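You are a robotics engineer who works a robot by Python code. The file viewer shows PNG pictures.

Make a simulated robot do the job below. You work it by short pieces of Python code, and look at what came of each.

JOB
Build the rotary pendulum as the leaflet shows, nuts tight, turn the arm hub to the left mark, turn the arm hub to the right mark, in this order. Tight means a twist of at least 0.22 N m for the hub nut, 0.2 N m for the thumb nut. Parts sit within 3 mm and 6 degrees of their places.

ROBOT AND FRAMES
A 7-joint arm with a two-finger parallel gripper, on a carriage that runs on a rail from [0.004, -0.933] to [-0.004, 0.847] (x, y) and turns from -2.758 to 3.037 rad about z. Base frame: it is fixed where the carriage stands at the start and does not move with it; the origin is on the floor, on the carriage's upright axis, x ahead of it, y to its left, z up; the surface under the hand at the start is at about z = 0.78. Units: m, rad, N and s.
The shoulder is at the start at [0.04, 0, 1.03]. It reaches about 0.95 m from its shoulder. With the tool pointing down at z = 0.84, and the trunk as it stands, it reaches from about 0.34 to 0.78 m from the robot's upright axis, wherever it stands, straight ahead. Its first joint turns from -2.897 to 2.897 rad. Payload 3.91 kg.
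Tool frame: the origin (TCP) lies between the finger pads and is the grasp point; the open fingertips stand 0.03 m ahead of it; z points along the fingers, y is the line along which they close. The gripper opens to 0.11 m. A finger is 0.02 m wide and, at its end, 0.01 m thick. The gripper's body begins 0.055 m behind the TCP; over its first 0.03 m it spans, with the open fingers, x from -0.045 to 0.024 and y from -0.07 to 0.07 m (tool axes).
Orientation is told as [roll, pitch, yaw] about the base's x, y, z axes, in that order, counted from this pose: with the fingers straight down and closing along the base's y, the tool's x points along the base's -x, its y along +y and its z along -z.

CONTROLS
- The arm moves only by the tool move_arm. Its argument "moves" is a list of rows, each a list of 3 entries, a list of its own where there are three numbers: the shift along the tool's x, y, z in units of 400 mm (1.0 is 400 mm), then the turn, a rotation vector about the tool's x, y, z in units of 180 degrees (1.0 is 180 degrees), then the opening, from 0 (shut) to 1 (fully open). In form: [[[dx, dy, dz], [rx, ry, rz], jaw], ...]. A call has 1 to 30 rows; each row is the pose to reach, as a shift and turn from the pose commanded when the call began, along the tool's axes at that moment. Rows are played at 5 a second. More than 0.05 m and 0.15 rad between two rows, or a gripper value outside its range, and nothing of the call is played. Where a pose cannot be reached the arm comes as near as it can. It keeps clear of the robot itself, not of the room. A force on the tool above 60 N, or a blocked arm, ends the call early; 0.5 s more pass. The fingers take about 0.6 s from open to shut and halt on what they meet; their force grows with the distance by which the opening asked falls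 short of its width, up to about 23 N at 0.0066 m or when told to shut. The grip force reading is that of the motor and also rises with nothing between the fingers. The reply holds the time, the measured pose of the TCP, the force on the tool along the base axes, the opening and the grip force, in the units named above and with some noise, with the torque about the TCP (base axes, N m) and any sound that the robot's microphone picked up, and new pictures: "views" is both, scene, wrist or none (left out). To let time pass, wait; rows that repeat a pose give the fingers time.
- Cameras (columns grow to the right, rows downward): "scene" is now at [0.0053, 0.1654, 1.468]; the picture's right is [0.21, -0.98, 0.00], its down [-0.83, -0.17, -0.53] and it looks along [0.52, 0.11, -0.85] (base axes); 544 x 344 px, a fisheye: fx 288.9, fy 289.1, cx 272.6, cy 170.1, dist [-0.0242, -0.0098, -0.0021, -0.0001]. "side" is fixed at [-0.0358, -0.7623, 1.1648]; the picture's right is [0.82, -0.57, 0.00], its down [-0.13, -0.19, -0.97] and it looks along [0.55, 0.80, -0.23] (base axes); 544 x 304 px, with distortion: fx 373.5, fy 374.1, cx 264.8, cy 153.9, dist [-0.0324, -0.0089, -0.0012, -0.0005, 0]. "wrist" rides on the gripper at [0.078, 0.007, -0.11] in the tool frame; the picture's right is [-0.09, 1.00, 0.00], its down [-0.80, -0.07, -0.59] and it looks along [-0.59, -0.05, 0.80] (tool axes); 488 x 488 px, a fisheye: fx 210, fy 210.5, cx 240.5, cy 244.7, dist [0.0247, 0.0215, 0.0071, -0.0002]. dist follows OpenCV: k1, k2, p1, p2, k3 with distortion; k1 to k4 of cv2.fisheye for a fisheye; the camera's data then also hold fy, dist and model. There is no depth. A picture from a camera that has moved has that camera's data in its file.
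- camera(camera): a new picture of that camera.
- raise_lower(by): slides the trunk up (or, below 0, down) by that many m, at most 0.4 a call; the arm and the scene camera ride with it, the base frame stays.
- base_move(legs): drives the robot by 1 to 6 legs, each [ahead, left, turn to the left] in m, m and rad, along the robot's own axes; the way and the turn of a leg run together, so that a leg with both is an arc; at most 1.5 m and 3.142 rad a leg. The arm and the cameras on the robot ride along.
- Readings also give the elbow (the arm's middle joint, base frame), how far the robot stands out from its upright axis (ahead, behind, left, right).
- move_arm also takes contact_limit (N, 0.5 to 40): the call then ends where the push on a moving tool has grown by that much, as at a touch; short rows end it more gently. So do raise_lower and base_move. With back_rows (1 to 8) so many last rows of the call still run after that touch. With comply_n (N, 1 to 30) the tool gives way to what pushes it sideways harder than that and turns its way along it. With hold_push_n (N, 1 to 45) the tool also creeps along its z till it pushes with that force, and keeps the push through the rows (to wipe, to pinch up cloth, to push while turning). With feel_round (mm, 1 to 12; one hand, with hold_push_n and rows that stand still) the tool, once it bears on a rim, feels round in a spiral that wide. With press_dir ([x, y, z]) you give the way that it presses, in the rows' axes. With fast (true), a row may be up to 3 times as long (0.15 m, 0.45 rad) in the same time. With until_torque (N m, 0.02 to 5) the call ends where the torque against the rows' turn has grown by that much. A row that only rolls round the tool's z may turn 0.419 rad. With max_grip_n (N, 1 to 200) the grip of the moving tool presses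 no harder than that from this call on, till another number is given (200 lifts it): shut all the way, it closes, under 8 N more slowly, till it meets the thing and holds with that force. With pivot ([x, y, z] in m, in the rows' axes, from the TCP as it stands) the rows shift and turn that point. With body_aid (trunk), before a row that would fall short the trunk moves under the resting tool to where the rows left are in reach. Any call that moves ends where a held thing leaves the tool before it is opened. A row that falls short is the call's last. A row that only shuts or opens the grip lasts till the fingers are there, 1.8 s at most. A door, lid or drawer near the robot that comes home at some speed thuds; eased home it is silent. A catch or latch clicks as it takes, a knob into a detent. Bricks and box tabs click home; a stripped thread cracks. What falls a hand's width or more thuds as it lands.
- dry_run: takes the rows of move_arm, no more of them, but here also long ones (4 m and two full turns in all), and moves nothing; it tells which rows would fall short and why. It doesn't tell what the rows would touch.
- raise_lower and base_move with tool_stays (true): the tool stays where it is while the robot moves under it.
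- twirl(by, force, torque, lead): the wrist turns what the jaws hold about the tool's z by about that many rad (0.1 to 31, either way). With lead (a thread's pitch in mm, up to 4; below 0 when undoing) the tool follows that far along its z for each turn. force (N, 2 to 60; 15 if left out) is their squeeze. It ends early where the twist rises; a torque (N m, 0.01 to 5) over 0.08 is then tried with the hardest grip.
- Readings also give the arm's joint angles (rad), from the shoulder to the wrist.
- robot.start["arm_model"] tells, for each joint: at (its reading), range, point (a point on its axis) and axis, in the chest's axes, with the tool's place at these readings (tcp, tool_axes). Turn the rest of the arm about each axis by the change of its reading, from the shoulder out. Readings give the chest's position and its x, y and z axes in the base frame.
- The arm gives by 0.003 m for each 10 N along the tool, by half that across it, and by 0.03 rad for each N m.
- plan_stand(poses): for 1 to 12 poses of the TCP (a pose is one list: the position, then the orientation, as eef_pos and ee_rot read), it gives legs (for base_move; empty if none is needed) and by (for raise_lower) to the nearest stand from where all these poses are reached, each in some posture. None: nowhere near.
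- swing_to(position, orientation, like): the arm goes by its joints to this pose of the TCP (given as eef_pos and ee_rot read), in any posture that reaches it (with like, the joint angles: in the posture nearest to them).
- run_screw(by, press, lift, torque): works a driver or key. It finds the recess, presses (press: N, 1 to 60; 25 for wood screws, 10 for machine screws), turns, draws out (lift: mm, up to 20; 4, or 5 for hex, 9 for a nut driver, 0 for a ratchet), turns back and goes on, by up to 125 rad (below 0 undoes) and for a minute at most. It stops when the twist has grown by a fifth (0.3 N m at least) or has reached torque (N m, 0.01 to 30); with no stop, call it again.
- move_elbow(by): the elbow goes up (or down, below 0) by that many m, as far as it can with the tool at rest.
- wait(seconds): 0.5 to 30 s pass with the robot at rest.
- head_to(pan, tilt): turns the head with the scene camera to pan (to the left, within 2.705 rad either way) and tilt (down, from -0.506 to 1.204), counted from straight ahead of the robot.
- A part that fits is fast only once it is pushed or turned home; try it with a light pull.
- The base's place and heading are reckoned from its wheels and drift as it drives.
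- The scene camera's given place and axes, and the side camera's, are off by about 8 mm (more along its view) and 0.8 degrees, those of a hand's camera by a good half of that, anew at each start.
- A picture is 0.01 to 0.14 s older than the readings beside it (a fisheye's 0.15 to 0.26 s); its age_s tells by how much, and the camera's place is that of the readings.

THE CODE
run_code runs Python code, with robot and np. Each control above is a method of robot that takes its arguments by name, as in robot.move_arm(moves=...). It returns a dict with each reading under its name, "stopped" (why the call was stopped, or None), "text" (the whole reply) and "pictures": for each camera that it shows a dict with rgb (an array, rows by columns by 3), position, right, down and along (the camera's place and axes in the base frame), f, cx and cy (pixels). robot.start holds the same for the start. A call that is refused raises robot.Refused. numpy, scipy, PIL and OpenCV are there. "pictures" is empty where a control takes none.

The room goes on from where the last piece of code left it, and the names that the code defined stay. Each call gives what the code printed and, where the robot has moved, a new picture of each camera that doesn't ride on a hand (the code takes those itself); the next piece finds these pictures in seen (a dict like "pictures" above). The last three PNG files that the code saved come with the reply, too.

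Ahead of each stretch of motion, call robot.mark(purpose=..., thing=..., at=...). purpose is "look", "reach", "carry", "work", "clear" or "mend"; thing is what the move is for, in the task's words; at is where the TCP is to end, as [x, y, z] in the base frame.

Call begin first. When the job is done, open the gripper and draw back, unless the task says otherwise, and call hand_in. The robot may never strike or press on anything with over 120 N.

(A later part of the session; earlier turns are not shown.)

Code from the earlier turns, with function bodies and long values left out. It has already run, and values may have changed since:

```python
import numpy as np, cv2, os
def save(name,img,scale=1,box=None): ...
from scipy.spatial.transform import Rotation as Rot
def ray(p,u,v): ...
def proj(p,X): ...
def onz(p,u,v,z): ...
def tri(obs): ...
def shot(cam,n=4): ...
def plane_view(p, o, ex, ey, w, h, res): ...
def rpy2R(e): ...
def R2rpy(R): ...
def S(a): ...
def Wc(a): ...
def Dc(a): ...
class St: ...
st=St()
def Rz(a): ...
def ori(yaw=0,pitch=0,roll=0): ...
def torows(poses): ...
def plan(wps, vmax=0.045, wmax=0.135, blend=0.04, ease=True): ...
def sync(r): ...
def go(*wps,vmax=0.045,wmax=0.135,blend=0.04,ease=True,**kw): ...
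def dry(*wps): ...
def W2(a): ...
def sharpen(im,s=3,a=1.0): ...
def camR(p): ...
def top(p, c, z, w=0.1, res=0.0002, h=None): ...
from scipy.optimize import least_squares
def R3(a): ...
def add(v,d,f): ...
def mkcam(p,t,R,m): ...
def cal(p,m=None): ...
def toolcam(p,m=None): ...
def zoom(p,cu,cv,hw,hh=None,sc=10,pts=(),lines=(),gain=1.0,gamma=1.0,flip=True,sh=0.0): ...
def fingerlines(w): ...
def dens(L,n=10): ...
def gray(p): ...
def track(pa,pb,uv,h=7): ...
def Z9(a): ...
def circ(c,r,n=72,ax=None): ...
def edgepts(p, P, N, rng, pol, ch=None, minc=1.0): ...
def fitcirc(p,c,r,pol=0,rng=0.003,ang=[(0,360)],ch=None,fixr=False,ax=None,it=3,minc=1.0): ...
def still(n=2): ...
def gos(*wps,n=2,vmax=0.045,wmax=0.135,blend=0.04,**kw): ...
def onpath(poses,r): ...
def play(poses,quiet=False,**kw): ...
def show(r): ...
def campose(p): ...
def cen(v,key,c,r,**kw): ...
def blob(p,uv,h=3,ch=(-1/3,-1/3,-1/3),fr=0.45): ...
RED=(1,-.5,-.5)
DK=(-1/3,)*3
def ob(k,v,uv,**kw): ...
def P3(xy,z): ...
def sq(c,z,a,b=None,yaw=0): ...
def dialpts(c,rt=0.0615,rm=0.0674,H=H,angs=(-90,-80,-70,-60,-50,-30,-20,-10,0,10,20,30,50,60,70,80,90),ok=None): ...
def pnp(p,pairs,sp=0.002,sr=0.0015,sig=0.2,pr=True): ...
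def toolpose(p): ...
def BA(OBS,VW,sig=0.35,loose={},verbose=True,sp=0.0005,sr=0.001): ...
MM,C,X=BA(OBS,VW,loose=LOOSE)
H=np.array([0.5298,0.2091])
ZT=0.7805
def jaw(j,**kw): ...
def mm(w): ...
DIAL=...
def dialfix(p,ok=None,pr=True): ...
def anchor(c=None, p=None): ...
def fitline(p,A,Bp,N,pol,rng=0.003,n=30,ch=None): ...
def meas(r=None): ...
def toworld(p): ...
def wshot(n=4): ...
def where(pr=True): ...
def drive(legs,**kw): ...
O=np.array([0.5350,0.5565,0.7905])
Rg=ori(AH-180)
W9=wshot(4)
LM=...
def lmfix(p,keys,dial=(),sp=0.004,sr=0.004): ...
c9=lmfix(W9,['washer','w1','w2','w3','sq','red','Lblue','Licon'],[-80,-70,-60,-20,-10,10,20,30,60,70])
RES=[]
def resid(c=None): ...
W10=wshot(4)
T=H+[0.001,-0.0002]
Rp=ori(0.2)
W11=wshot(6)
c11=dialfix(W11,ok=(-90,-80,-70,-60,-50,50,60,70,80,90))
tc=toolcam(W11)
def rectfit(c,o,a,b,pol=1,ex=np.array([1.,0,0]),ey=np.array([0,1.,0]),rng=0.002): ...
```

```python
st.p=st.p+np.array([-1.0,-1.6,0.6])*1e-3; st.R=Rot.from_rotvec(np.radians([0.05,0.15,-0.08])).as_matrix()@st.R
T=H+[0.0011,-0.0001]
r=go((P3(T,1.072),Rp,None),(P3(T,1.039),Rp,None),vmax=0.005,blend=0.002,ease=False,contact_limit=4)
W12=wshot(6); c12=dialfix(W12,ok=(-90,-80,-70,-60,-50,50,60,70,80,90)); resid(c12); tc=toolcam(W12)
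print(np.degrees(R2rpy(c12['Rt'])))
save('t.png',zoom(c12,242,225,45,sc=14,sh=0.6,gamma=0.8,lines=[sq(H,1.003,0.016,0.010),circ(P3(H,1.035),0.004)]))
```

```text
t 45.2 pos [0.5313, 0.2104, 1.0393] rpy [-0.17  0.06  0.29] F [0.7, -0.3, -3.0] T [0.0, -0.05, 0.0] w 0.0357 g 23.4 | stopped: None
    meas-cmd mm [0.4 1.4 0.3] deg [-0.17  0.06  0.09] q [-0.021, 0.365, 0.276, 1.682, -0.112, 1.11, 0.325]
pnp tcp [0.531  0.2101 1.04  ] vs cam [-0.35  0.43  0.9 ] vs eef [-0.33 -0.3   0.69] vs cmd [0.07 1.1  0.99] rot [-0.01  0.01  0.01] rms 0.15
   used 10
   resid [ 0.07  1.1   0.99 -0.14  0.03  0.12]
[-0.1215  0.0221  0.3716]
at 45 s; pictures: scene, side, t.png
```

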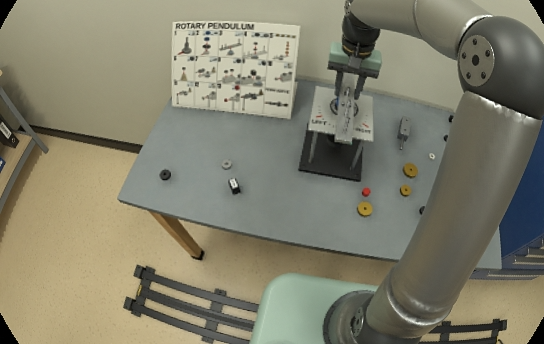

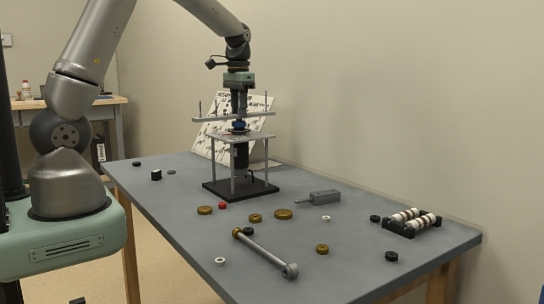

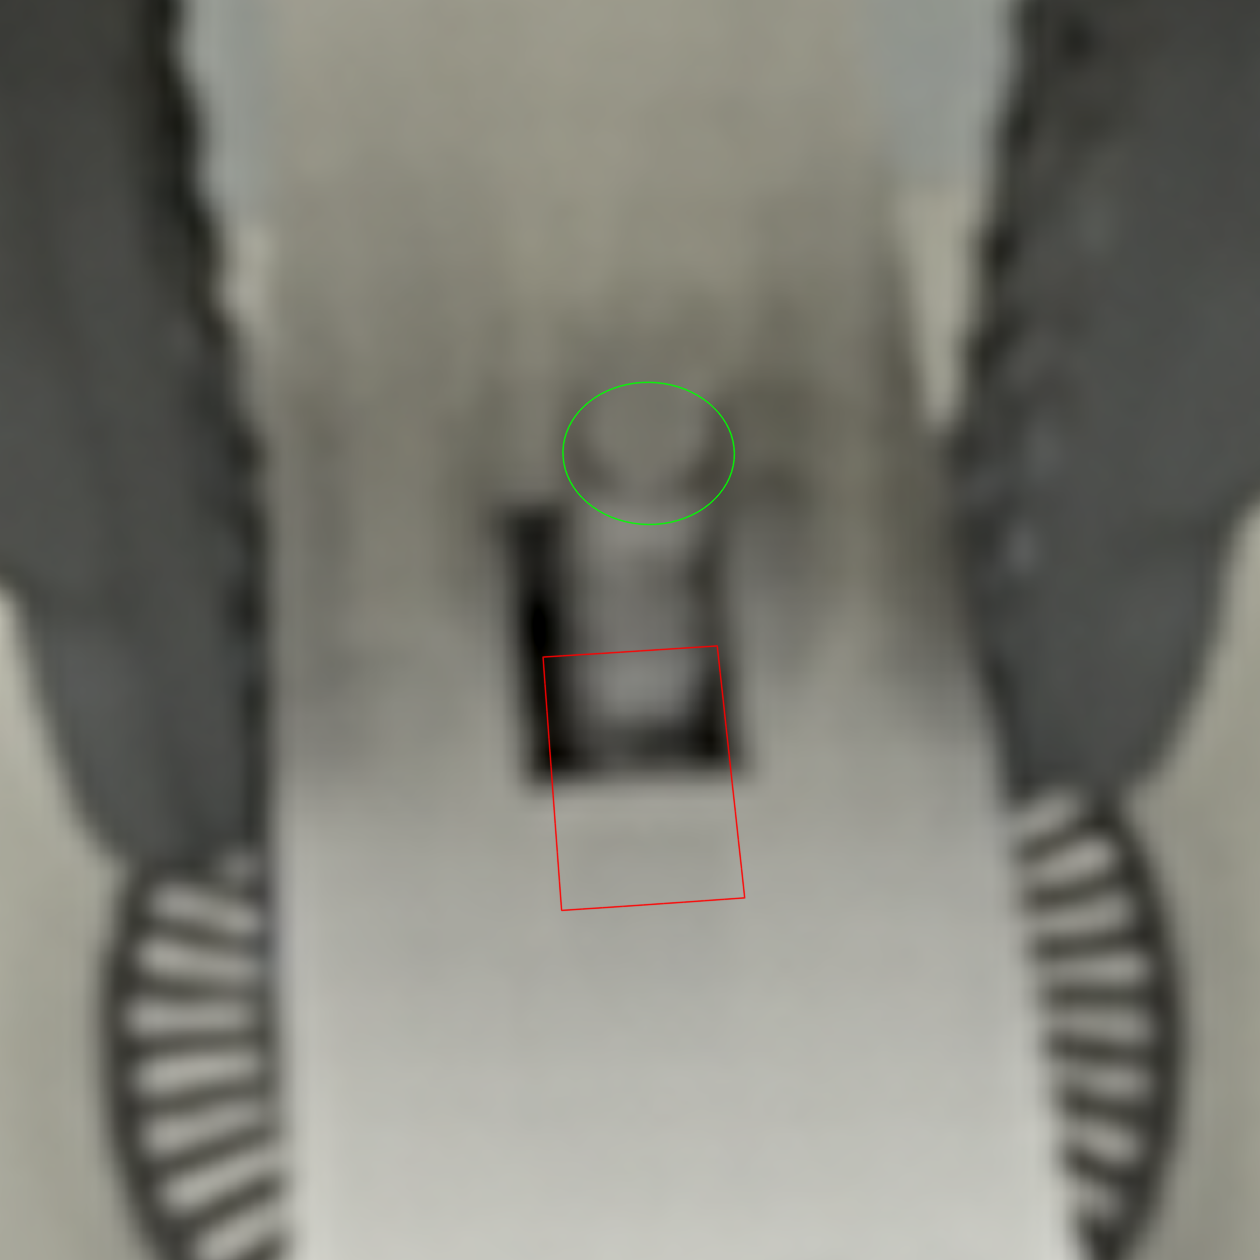

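```python
st.p=st.p+np.array([0.0,0.9,0.5])*1e-3
r=go((P3(T,1.0385),Rp,None),(P3(T,1.022),Rp,None),vmax=0.002,blend=0.0005,ease=False,contact_limit=6)
W13=wshot(6); c13=dialfix(W13,ok=(-90,-80,-70,-60,-50,50,60,70,80,90)); resid(c13)
save('t.png',zoom(c13,242,225,45,sc=14,sh=0.6,gamma=0.8,lines=[sq(H,1.003,0.016,0.010),circ(P3(H,1.035),0.004)]))
```

```text
t 46.8 pos [0.531, 0.2096, 1.0342] rpy [-0.06  0.11  0.17] F [-1.4, 0.7, -3.5] T [0.0, 0.0, -0.01] w 0.0357 g 23.1 | stopped: stopped in row 6: the force on the tool changed by as much as was asked; the commanded pose now lies on the row's line, as far along as the tool got
    meas-cmd mm [0.1  0.6  0.01] deg [-0.06  0.11 -0.03] q [-0.019, 0.368, 0.272, 1.689, -0.112, 1.1, 0.321]
pnp tcp [0.5309 0.2088 1.0353] vs cam [-0.29 -0.32  1.25] vs eef [-0.06 -0.78  1.13] vs cmd [ 0.04 -0.18  1.13] rot [0.   0.01 0.01] rms 0.14
   used 10
   resid [ 0.04 -0.18  1.13 -0.1   0.11  0.01]
at 47 s; pictures: scene, side, t.png
```

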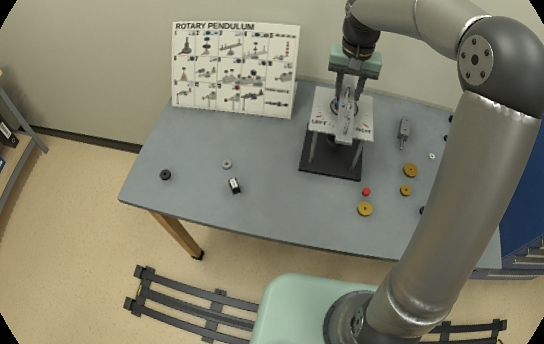

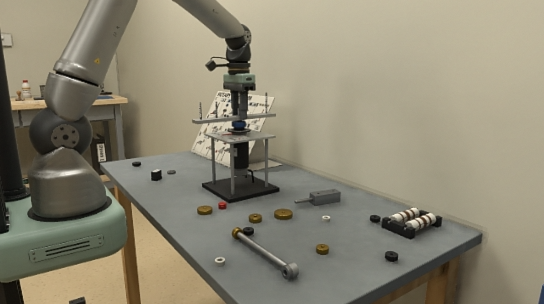

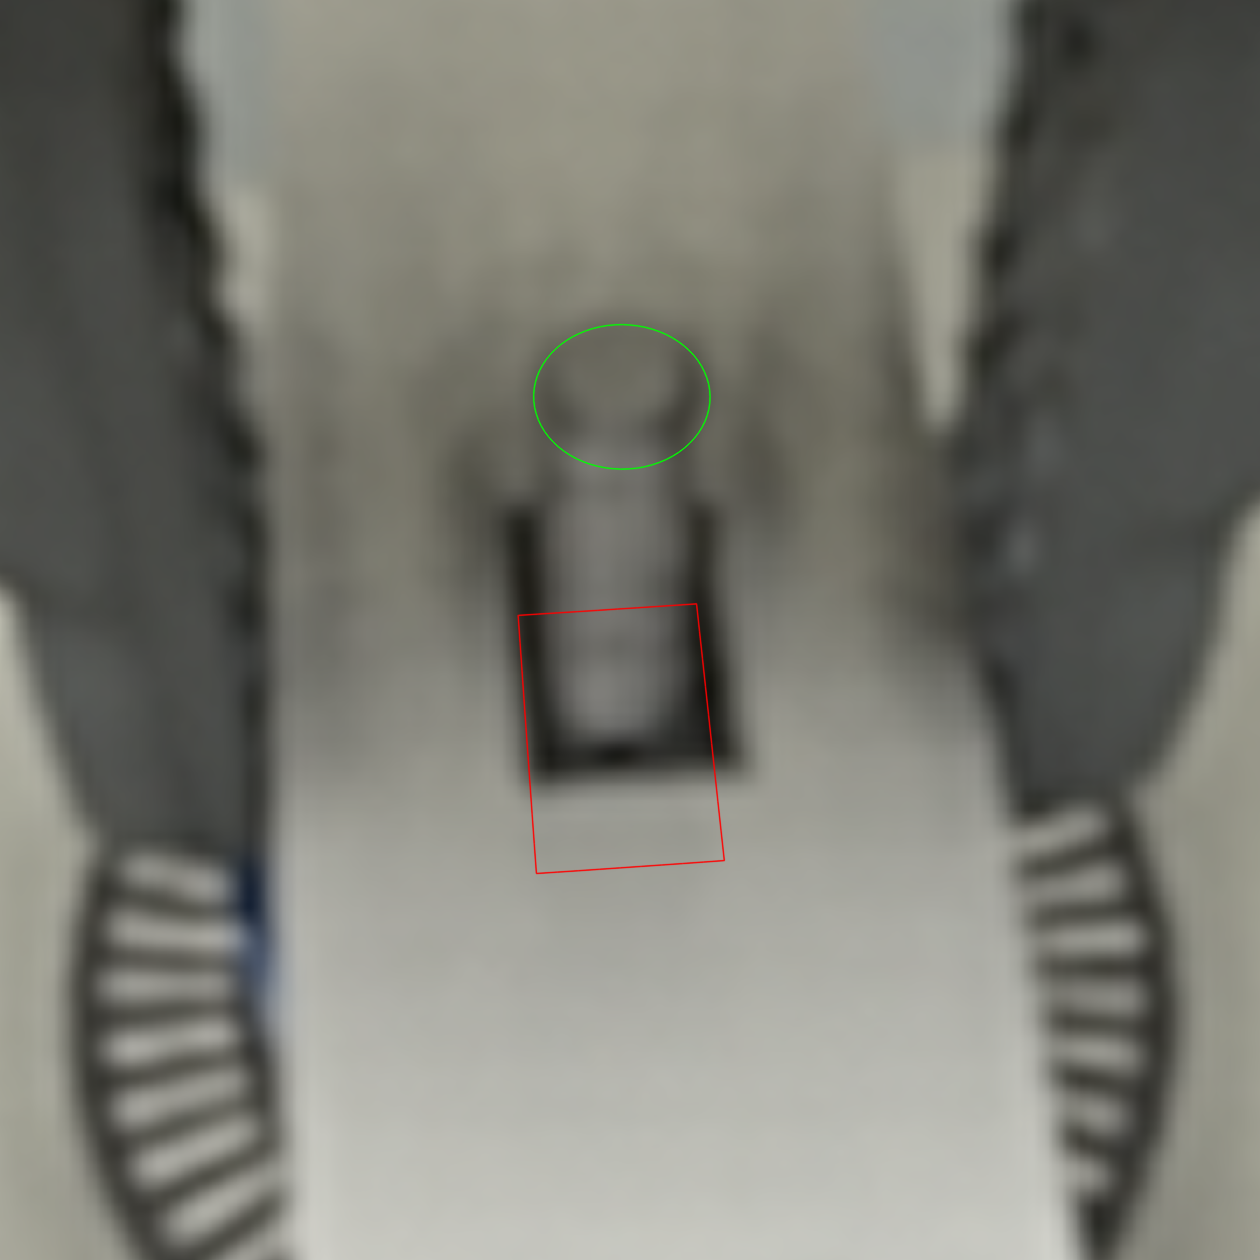

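```python
robot.mark(purpose='work',thing='arm',at=[H[0],H[1],1.027])
keep=(st.p.copy(),st.R.copy())
r=play(still(3),hold_push_n=8,feel_round=2)
W14=wshot(6); c14=dialfix(W14,ok=(-90,-80,-70,-60,-50,50,60,70,80,90)); resid(c14)
save('t.png',zoom(c14,242,225,45,sc=14,sh=0.6,gamma=0.8,lines=[sq(H,1.003,0.016,0.010),circ(P3(H,1.035),0.004)]))
```

```text
t 53.6 pos [0.5312, 0.2086, 1.0267] rpy [ 0.   -0.74 -0.17] F [2.6, 1.1, -3.7] T [0.03, -0.11, 0.02] w 0.0357 g 23.6 | stopped: stopped in row 3: it sank and bears again, or is held from two sides; the commanded pose is now the measured one
    ['mean force: [-2.04, 0.18, 3.84]', 'the tool went since the first touch: [-0.001, -0.0001, 0.0004]']
    meas-cmd mm [0. 0. 0.] deg [0. 0. 0.] q [-0.021, 0.365, 0.269, 1.714, -0.11, 1.065, 0.328]
pnp tcp [0.5298 0.2087 1.029 ] vs cam [0.34 0.59 0.6 ] vs eef [-1.39  0.12  2.32] vs cmd [-1.39  0.12  2.32] rot [ 0.01 -0.   -0.  ] rms 0.16
   used 10
   resid [-1.39  0.12  2.32  0.05  0.03  0.03]
at 54 s; pictures: scene, side, t.png
```

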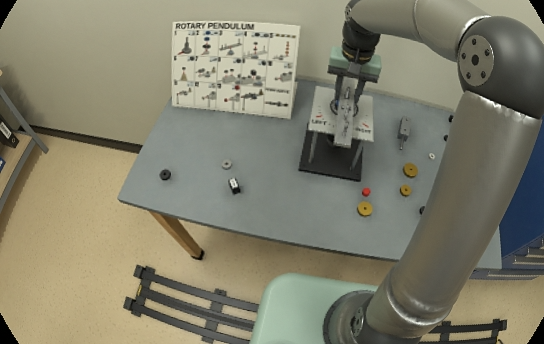

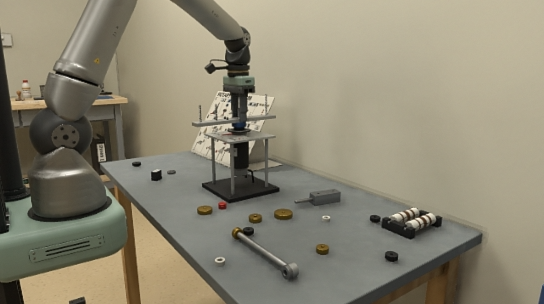

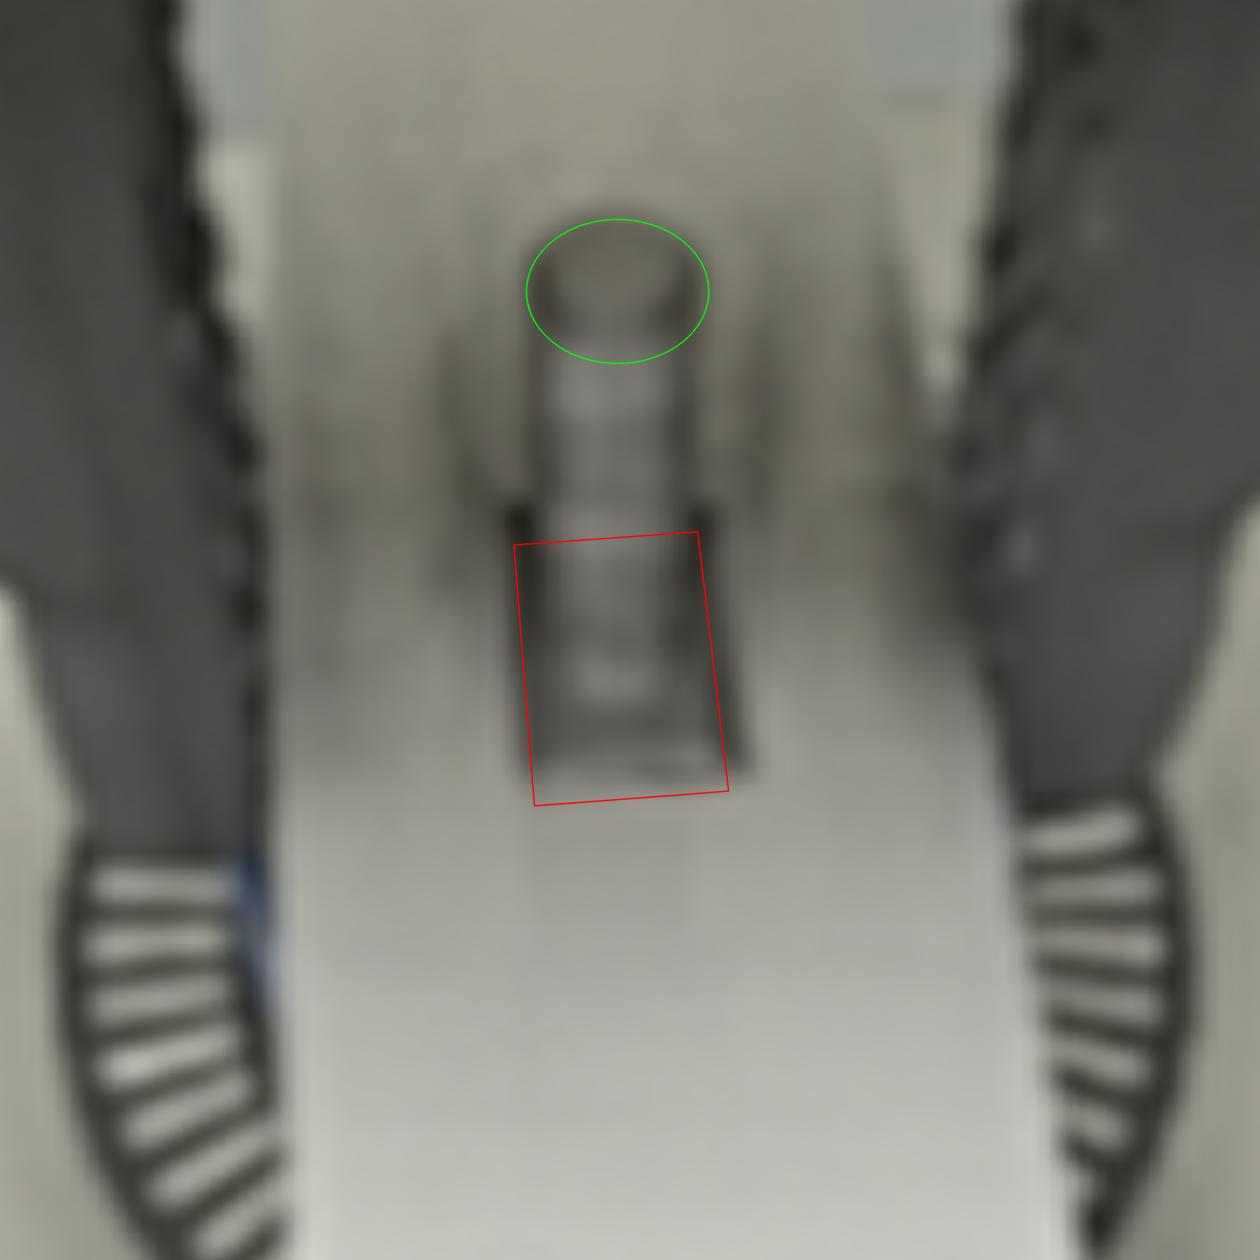

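```python
st.p=0.5*(c14['t']+st.p); st.R=c14['Rt']
print(X['washer']); 
for k in ('W3','W4','W5'): fitcirc(C[k],X['washer'],0.016,pol=-1,rng=0.002)
Wp=X['washer'][:2]
robot.mark(purpose='clear',thing='arm',at=[0.53,0.21,1.09])
jaw(mm(50),quiet=True)
robot.mark(purpose='reach',thing='washer',at=[Wp[0],Wp[1],0.8115])
r=go((P3(st.p,1.10),ori(0),None),([0.44,0.40,1.09],None,None),(P3(Wp,0.92),None,mm(46)),(P3(Wp,0.822),None,None),blend=0.05)
resid()
r=go((P3(Wp,0.804),None,None),vmax=0.003,ease=False,contact_limit=3)
W15=wshot(4); tc=toolcam(W15); resid()
cw,_=fitcirc(tc,[0,0,0.0235],0.0045,pol=1,rng=0.003)
save('t.png',zoom(tc,242,225,70,sc=8,sh=0.6,gamma=0.8,lines=[circ(cw,0.016),circ(cw+[0,0,0.006],0.016)]))
```

```text
[0.4148 0.5035 0.7877]
circle [0.4148 0.5035 0.7877] dia mm 29.76 n 90 / 90 mad 0.081
circle [0.4147 0.5034 0.7877] dia mm 29.49 n 90 / 90 mad 0.113
circle [0.4149 0.5034 0.7877] dia mm 29.52 n 90 / 90 mad 0.12
t 57.5 pos [0.4139, 0.504, 0.8232] rpy [-0.11  0.29 -0.23] F [-0.6, -0.3, 0.6] T [0.0, -0.04, 0.03] w 0.0457 g 0.1 | stopped: None
    meas-cmd mm [-0.91  0.46  1.2 ] deg [-0.11  0.29 -0.23] q [-0.613, 0.796, 0.305, 1.653, -0.319, 0.749, 1.075]
   resid [-0.98  0.44  0.95 -0.12  0.33 -0.23]
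t 59.2 pos [0.4134, 0.5051, 0.8106] rpy [ 0.    0.29 -0.23] F [0.6, -0.1, 0.8] T [0.01, -0.03, -0.05] w 0.0457 g 0.1 | stopped: stopped in row 6: the force on the tool changed by as much as was asked; the commanded pose now lies on the row's line, as far along as the tool got
    meas-cmd mm [-1.41  1.56  0.  ] deg [ 0.    0.29 -0.23] q [-0.621, 0.819, 0.295, 1.649, -0.325, 0.726, 1.079]
   resid [-1.42  0.7  -0.31 -0.02  0.3  -0.2 ]
circle [-0.0015 -0.0001  0.0235] dia mm 8.72 n 90 / 90 mad 0.112
at 59 s; pictures: scene, side, t.png
```

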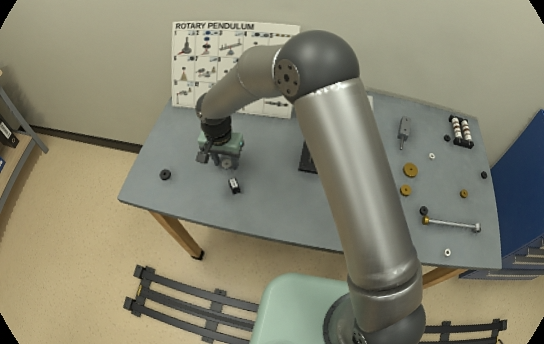

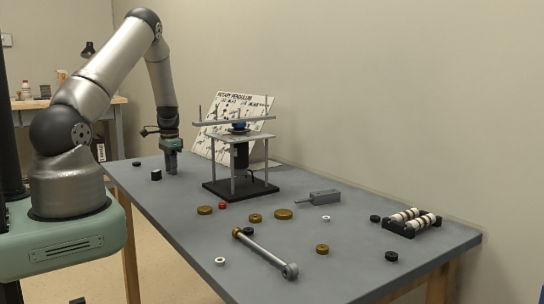

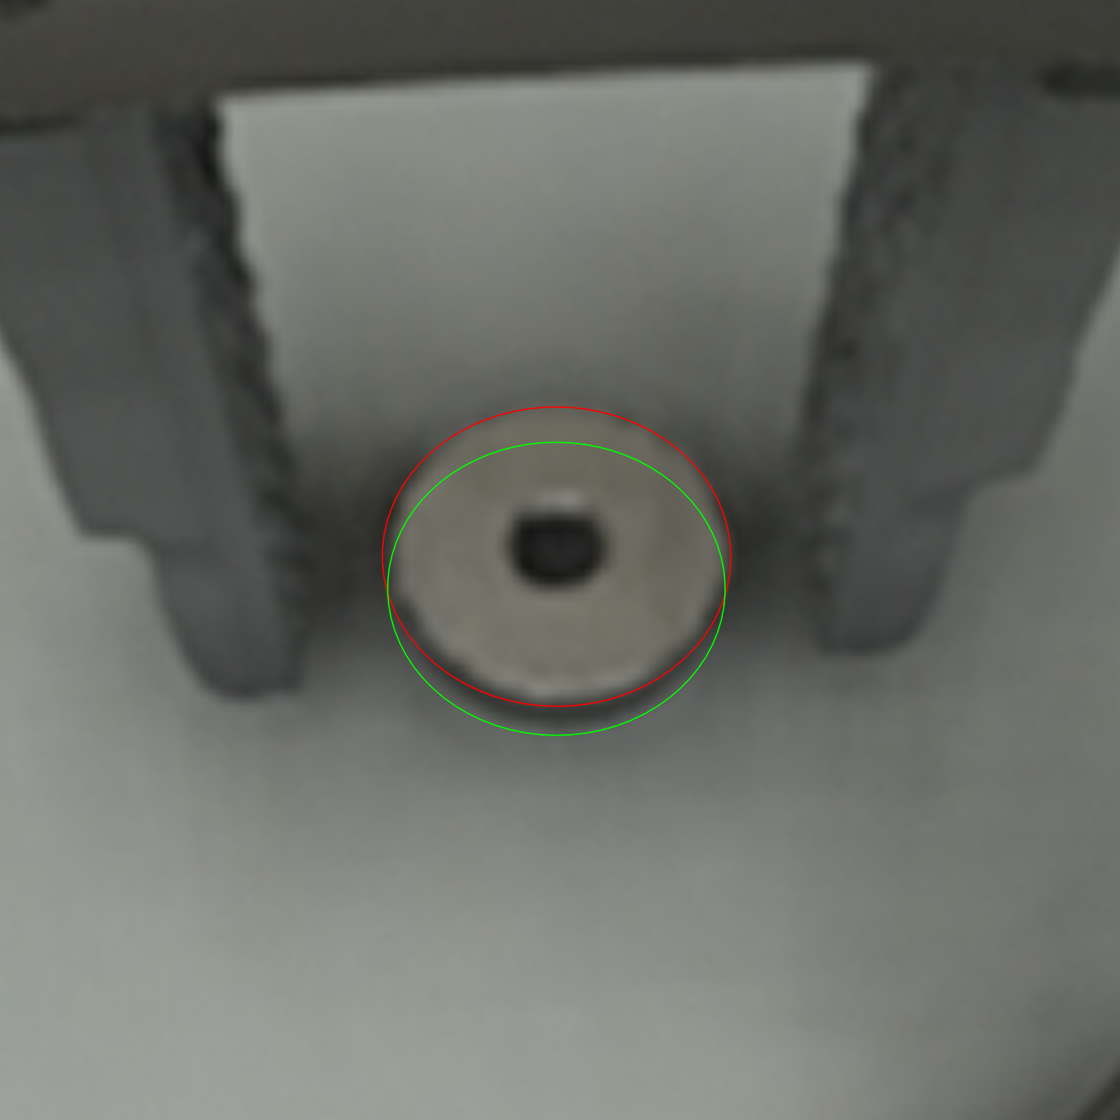

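```python
def nudge(d=(0,0,0),a=(0,0,0)):
    st.p=st.p+np.array(d)*1e-3; st.R=Rot.from_rotvec(np.radians(a)).as_matrix()@st.R
nudge((-1.1,0.3,0),(-0.05,0.28,-0.18))
r=go((P3(Wp,0.8112),ori(0),mm(36)),quiet=True)
r=jaw(0)
robot.mark(purpose='carry',thing='washer',at=[H[0],H[1],1.037])
r=gos((P3(Wp,0.95),None,None),([0.45,0.38,1.105],None,None),(P3(H,1.10),None,None),(P3(H,1.072),None,None),blend=0.05)
DOK=(-90,-80,-70,-60,-50,50,60,70,80,90)
W16=wshot(6); c16=dialfix(W16,ok=DOK); resid(c16); tc=toolcam(W16)
cw,_=fitcirc(tc,[0,0,0.0243],0.015,pol=0,rng=0.002,ang=[(-60,60),(120,240)])
save('t.png',zoom(tc,242,225,50,sc=12,sh=0.6,gamma=0.8,lines=[circ([0,0,0.0243],0.015),circ([0,0,0.0243],0.0045),circ([0,0,0.0303],0.015)]))
save('w.png',np.rot90(W16['rgb'],2),2)
```

```text
t 60.6 pos [0.4143, 0.5036, 0.8106] rpy [-0.06 -0.17  0.06] F [-0.7, -1.2, -0.6] T [0.02, -0.01, 0.0] w 0.0288 g 23.2 | stopped: None
    ['mean force: [0.1, -0.2, -0.13]']
    meas-cmd mm [-0.51  0.06 -0.6 ] deg [-0.06 -0.17  0.06] q [-0.623, 0.815, 0.291, 1.656, -0.33, 0.717, 1.079]
t 64.1 pos [0.5278, 0.2111, 1.07] rpy [-0.06 -0.17  0.06] F [0.1, -0.7, 0.2] T [0.0, 0.01, -0.01] w 0.0288 g 22.9 | stopped: None
    ['mean force: [0.12, 0.08, -0.68]']
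    meas-cmd mm [-2.  2. -2.] deg [-0.06 -0.17  0.06] q [-0.056, 0.326, 0.229, 1.644, -0.08, 1.176, 0.304]
pnp tcp [0.5279 0.2099 1.0703] vs cam [0.2  0.38 0.18] vs eef [ 0.13 -1.18  0.27] vs cmd [-1.87  0.82 -1.73] rot [0.   0.01 0.02] rms 0.21
   used 10
   resid [-1.87  0.82 -1.73 -0.06 -0.22  0.05]
circle [-0.0005  0.0001  0.0243] dia mm 30.01 n 60 / 60 mad 0.101
at 64 s; pictures: scene, side, t.png, w.png
```

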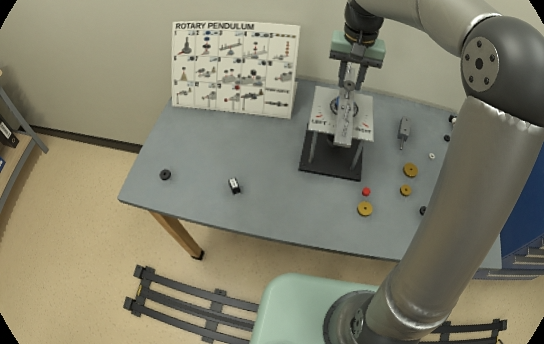

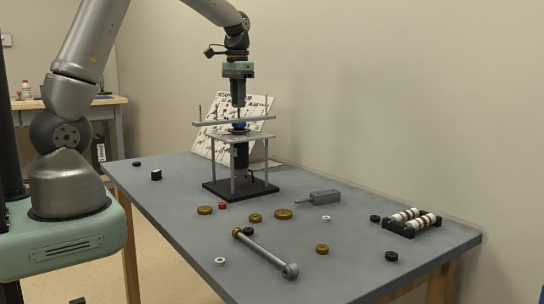

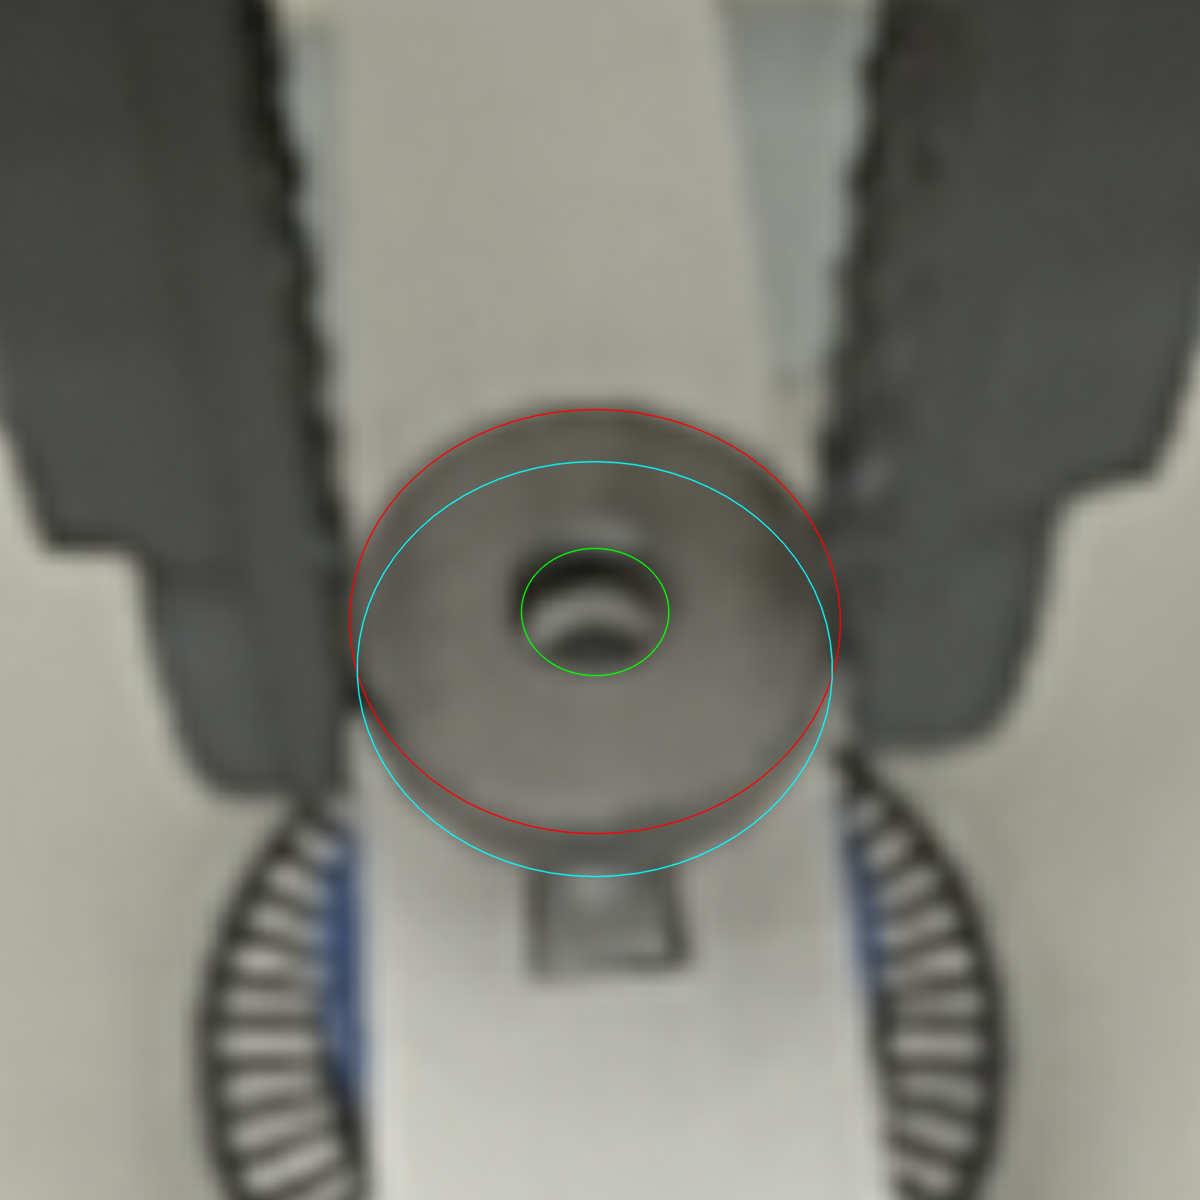

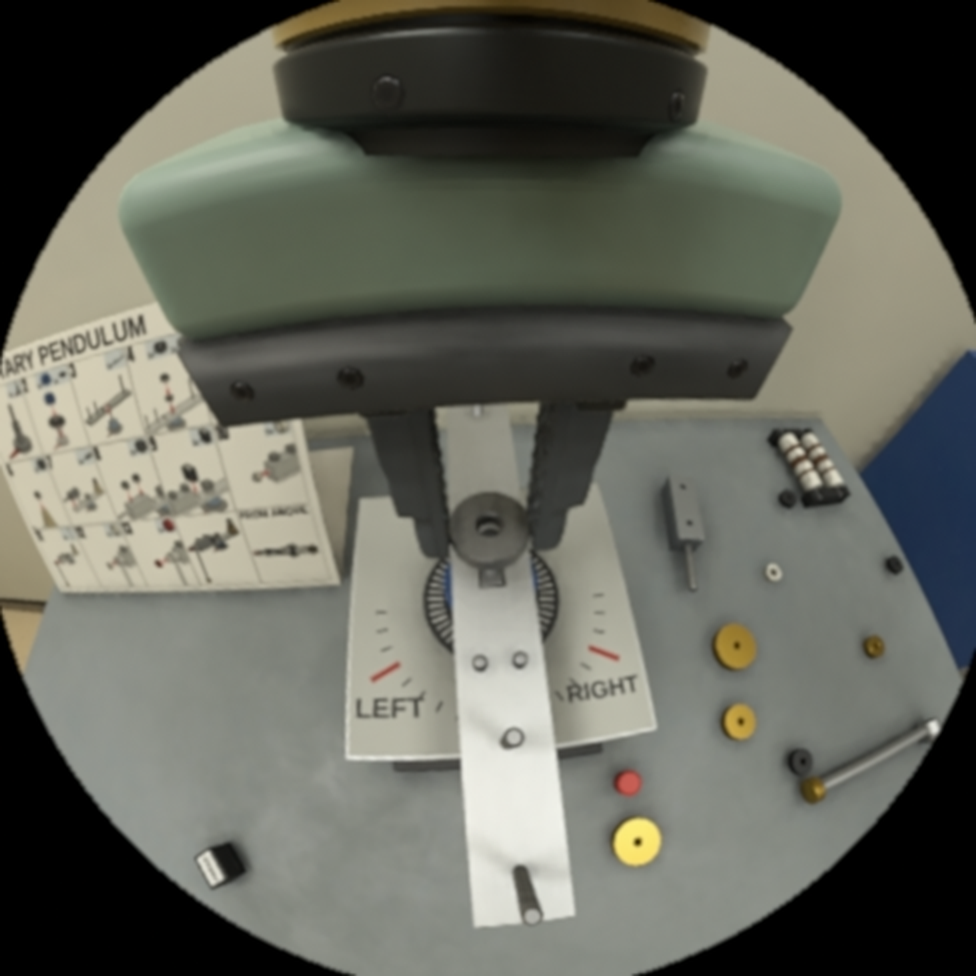

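```python
nudge((-1.5,0.7,-1.2),(-0.03,-0.12,0.03))
T=H+[-0.0003,-0.0002]
r=go((P3(T,1.0695),ori(0),None),(P3(T,1.031),None,None),vmax=0.004,blend=0.0005,ease=False,contact_limit=6)
W17=wshot(6); c17=dialfix(W17,ok=DOK); resid(c17)
save('t.png',zoom(c17,242,225,50,sc=12,sh=0.6,gamma=0.8))
```

```text
t 67.0 pos [0.5306, 0.2088, 1.0375] rpy [-0.06 -0.06 -0.06] F [0.2, 0.6, 0.6] T [0.02, 0.0, -0.01] w 0.0288 g 23.2 | stopped: stopped in row 11: the force on the tool changed by as much as was asked; the commanded pose now lies on the row's line, as far along as the tool got
    meas-cmd mm [ 1.1  -0.1   0.06] deg [-0.06 -0.06 -0.06] q [-0.024, 0.363, 0.264, 1.689, -0.105, 1.101, 0.321]
pnp tcp [0.5303 0.2085 1.037 ] vs cam [0.89 0.38 0.1 ] vs eef [-0.32 -0.27 -0.55] vs cmd [ 0.78 -0.37 -0.49] rot [0.   0.01 0.  ] rms 0.24
   used 10
   resid [ 0.78 -0.37 -0.49  0.02 -0.05 -0.04]
at 67 s; pictures: scene, side, t.png
```

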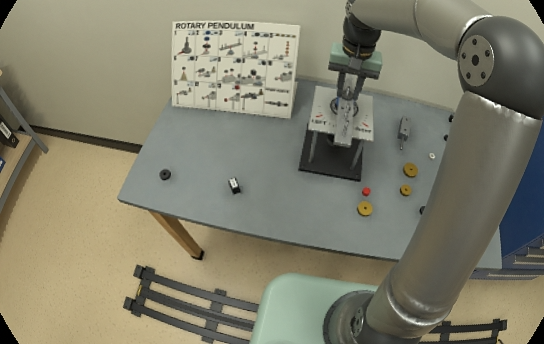

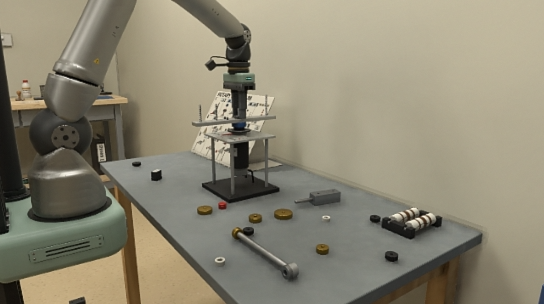

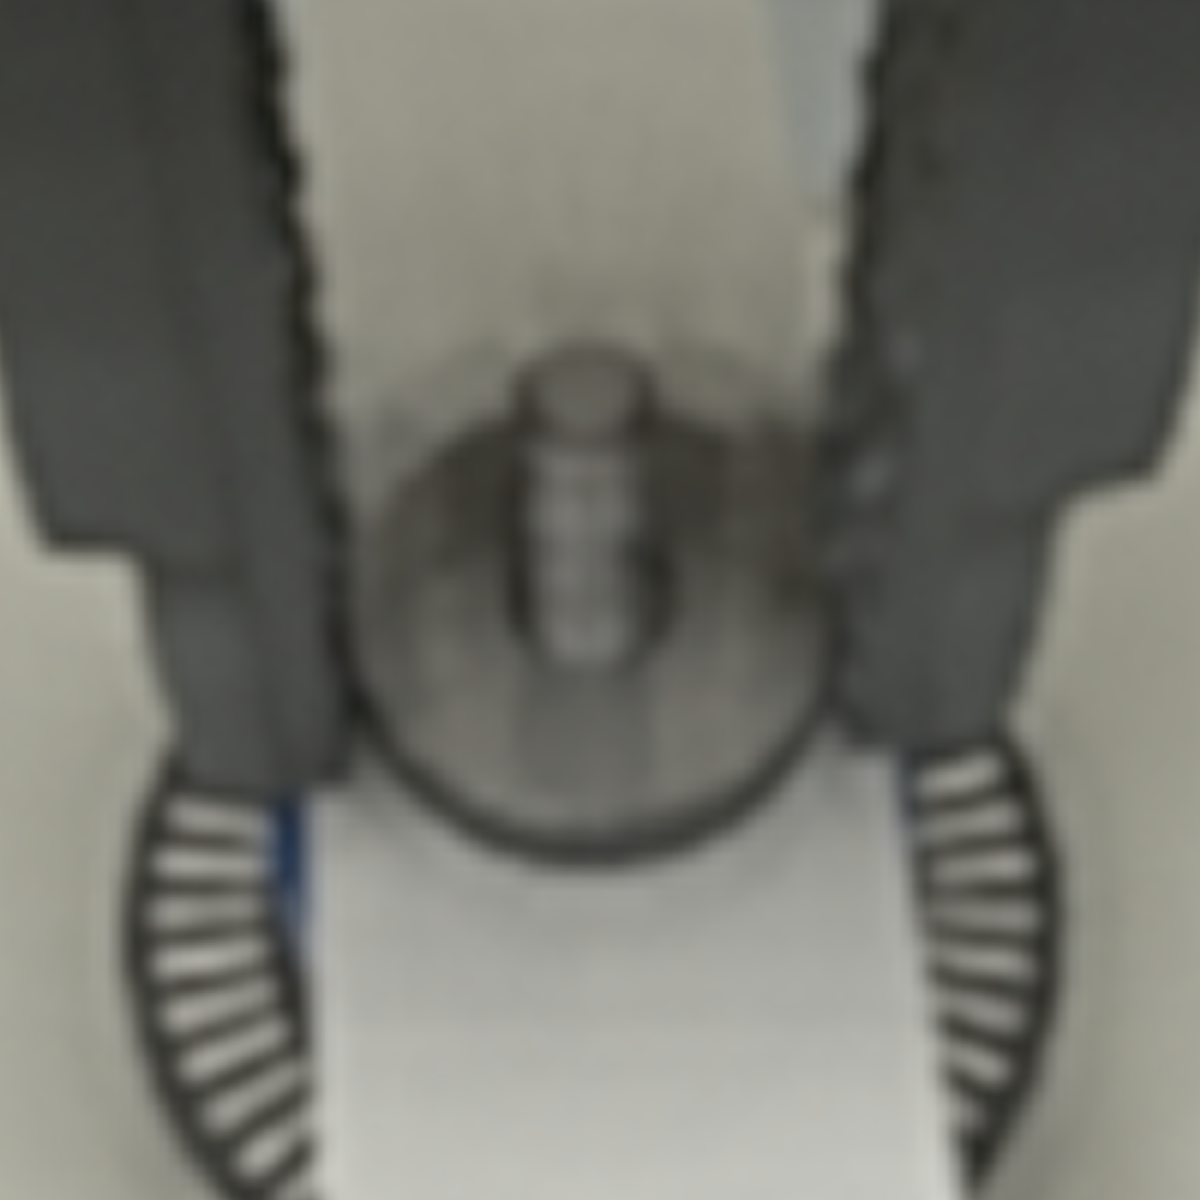

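```python
nudge((0.5,-0.2,-0.3))
def R2(a): return (487-((a[0]+.5)/2-.5),487-((a[1]+.5)/2-.5))
hn=tri([(C['W0'],*Wc((1497,201))),(cal(W10),*R2((967,592)))]); print(hn)
N0=hn[0][:2]
robot.mark(purpose='clear',thing='washer',at=[0.53,0.21,1.09])
jaw(mm(44),quiet=True)
robot.mark(purpose='reach',thing='hub nut',at=[N0[0],N0[1],0.812])
r=gos((P3(st.p,1.105),ori(0),None),([0.40,0.50,1.07],None,None),(P3(N0,0.90),None,mm(50)),(P3(N0,0.836),None,None),blend=0.05,n=1)
W18=wshot(6); c18=cal(W18); resid()
save('t.png',zoom(c18,242,215,60,sc=10,sh=0.6,gamma=0.6,lines=[circ(hn[0],0.016),circ(hn[0],0.004),circ(P3(N0,ZT),0.016)]))
```

```text
(array([0.3384, 0.6718, 0.7955]), array([0.0008, 0.0008]))
t 71.4 pos [0.339, 0.6717, 0.8397] rpy [ 0.06  0.23 -0.17] F [0.0, 0.1, 0.1] T [-0.01, 0.01, -0.03] w 0.0498 g 0.0 | stopped: None
    meas-cmd mm [ 0.6  -0.08  3.7 ] deg [ 0.06  0.23 -0.17] q [-0.909, 0.986, 0.333, 1.203, -0.323, 1.004, 1.279]
   resid [ 1.09 -0.58  3.71  0.11  0.25 -0.13]
at 71 s; pictures: scene, side, t.png
```

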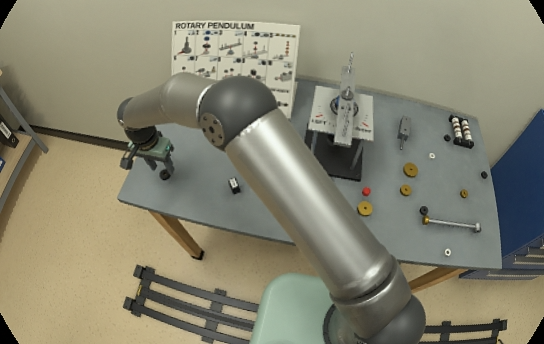

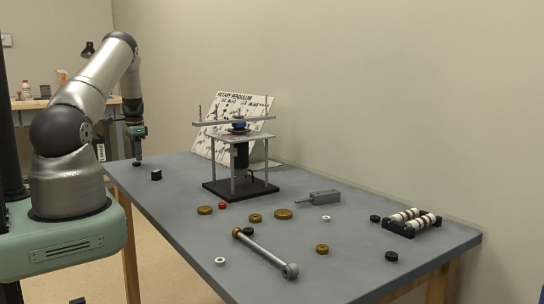

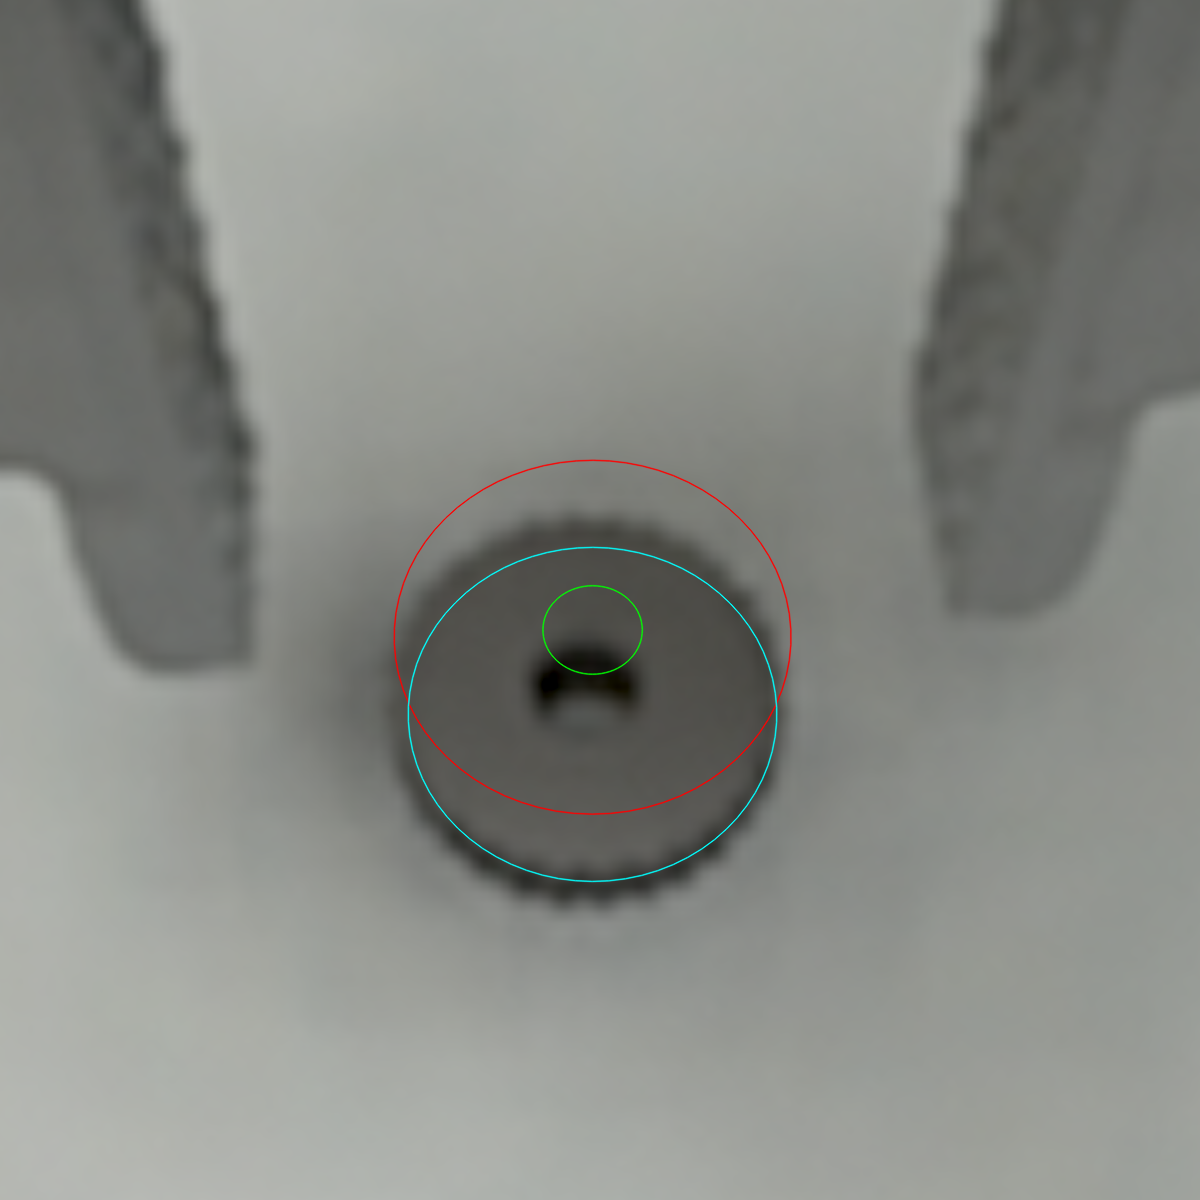

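```python
def calr(p,wc=0.0):
    t,R=campose(p); u,_,vt=np.linalg.svd(R+p['R'])
    return mkcam(p,(1-wc)*0.5*(t+p['tcp'])+wc*p['cmd'][0],u@vt,MM)
def cylfit(c,xy,zb,h,r,pol=1,ch=None,up=1,fixr=False,fixh=False,half=85,rng=0.004,fixzb=True):
    # outline of an upright cylinder: near arc of its foot, far arc of its top. zb: foot's z, top at zb+up*h
    x=np.array([xy[0],xy[1],h,r],float)
    for it in range(4):
        d=c['position'][:2]-x[:2]; a0=np.arctan2(d[1],d[0]); rays=[]
        for top in (0,1):
            t=a0+np.pi*top+np.radians(np.arange(-half,half+1,4.)); N=np.stack([np.cos(t),np.sin(t),0*t],1)
            E,w=edgepts(c,P3(x,zb+up*x[2]*top)+x[3]*N,N,rng if it<2 else 0.0015,pol,ch); rays.append(E-c['position'])
        def f(y):
            o=[]
            for top in (0,1):
                D=rays[top]; Q=c['position']+D*((zb+up*y[2]*top-c['position'][2])/D[:,2])[:,None]
                o.append((np.hypot(Q[:,0]-y[0],Q[:,1]-y[1])-y[3])*1000)
            return np.r_[o[0],o[1],(y[3]-r)*(1e5 if fixr else 100),(y[2]-h)*(1e5 if fixh else 100)]
        s=least_squares(f,x,loss='cauchy',f_scale=0.25,x_scale=0.001); x=s.x
    print('cyl xy',x[:2],'h',round(x[2]*1000,2),'dia',round(x[3]*2000,2),'mad',round(float(np.median(np.abs(s.fun))),3)); return x
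c18=calr(W18)
x=cylfit(c18,N0+[-0.002,0],ZT,0.012,0.016)
x0=cylfit(C['W0'],N0,ZT,0.012,0.016)
save('t.png',np.hstack([zoom(c,*proj(c,P3(x,0.786)),hw,sc=400/hw,sh=0.6,gamma=0.6,lines=[circ(P3(x,ZT+x[2]),x[3]),circ(P3(x,ZT+x[2]),0.004),circ(P3(x,ZT),x[3])]) for c,hw in((c18,25),(C['W0'],10))]))
print(c18['t'])
```

```text
cyl xy [0.3382 0.6722] h 6.96 dia 33.67 mad 0.116
cyl xy [0.3382 0.6746] h 10.67 dia 32.06 mad 0.375
[0.3395 0.6712 0.8397]
at 71 s; pictures: t.png
```

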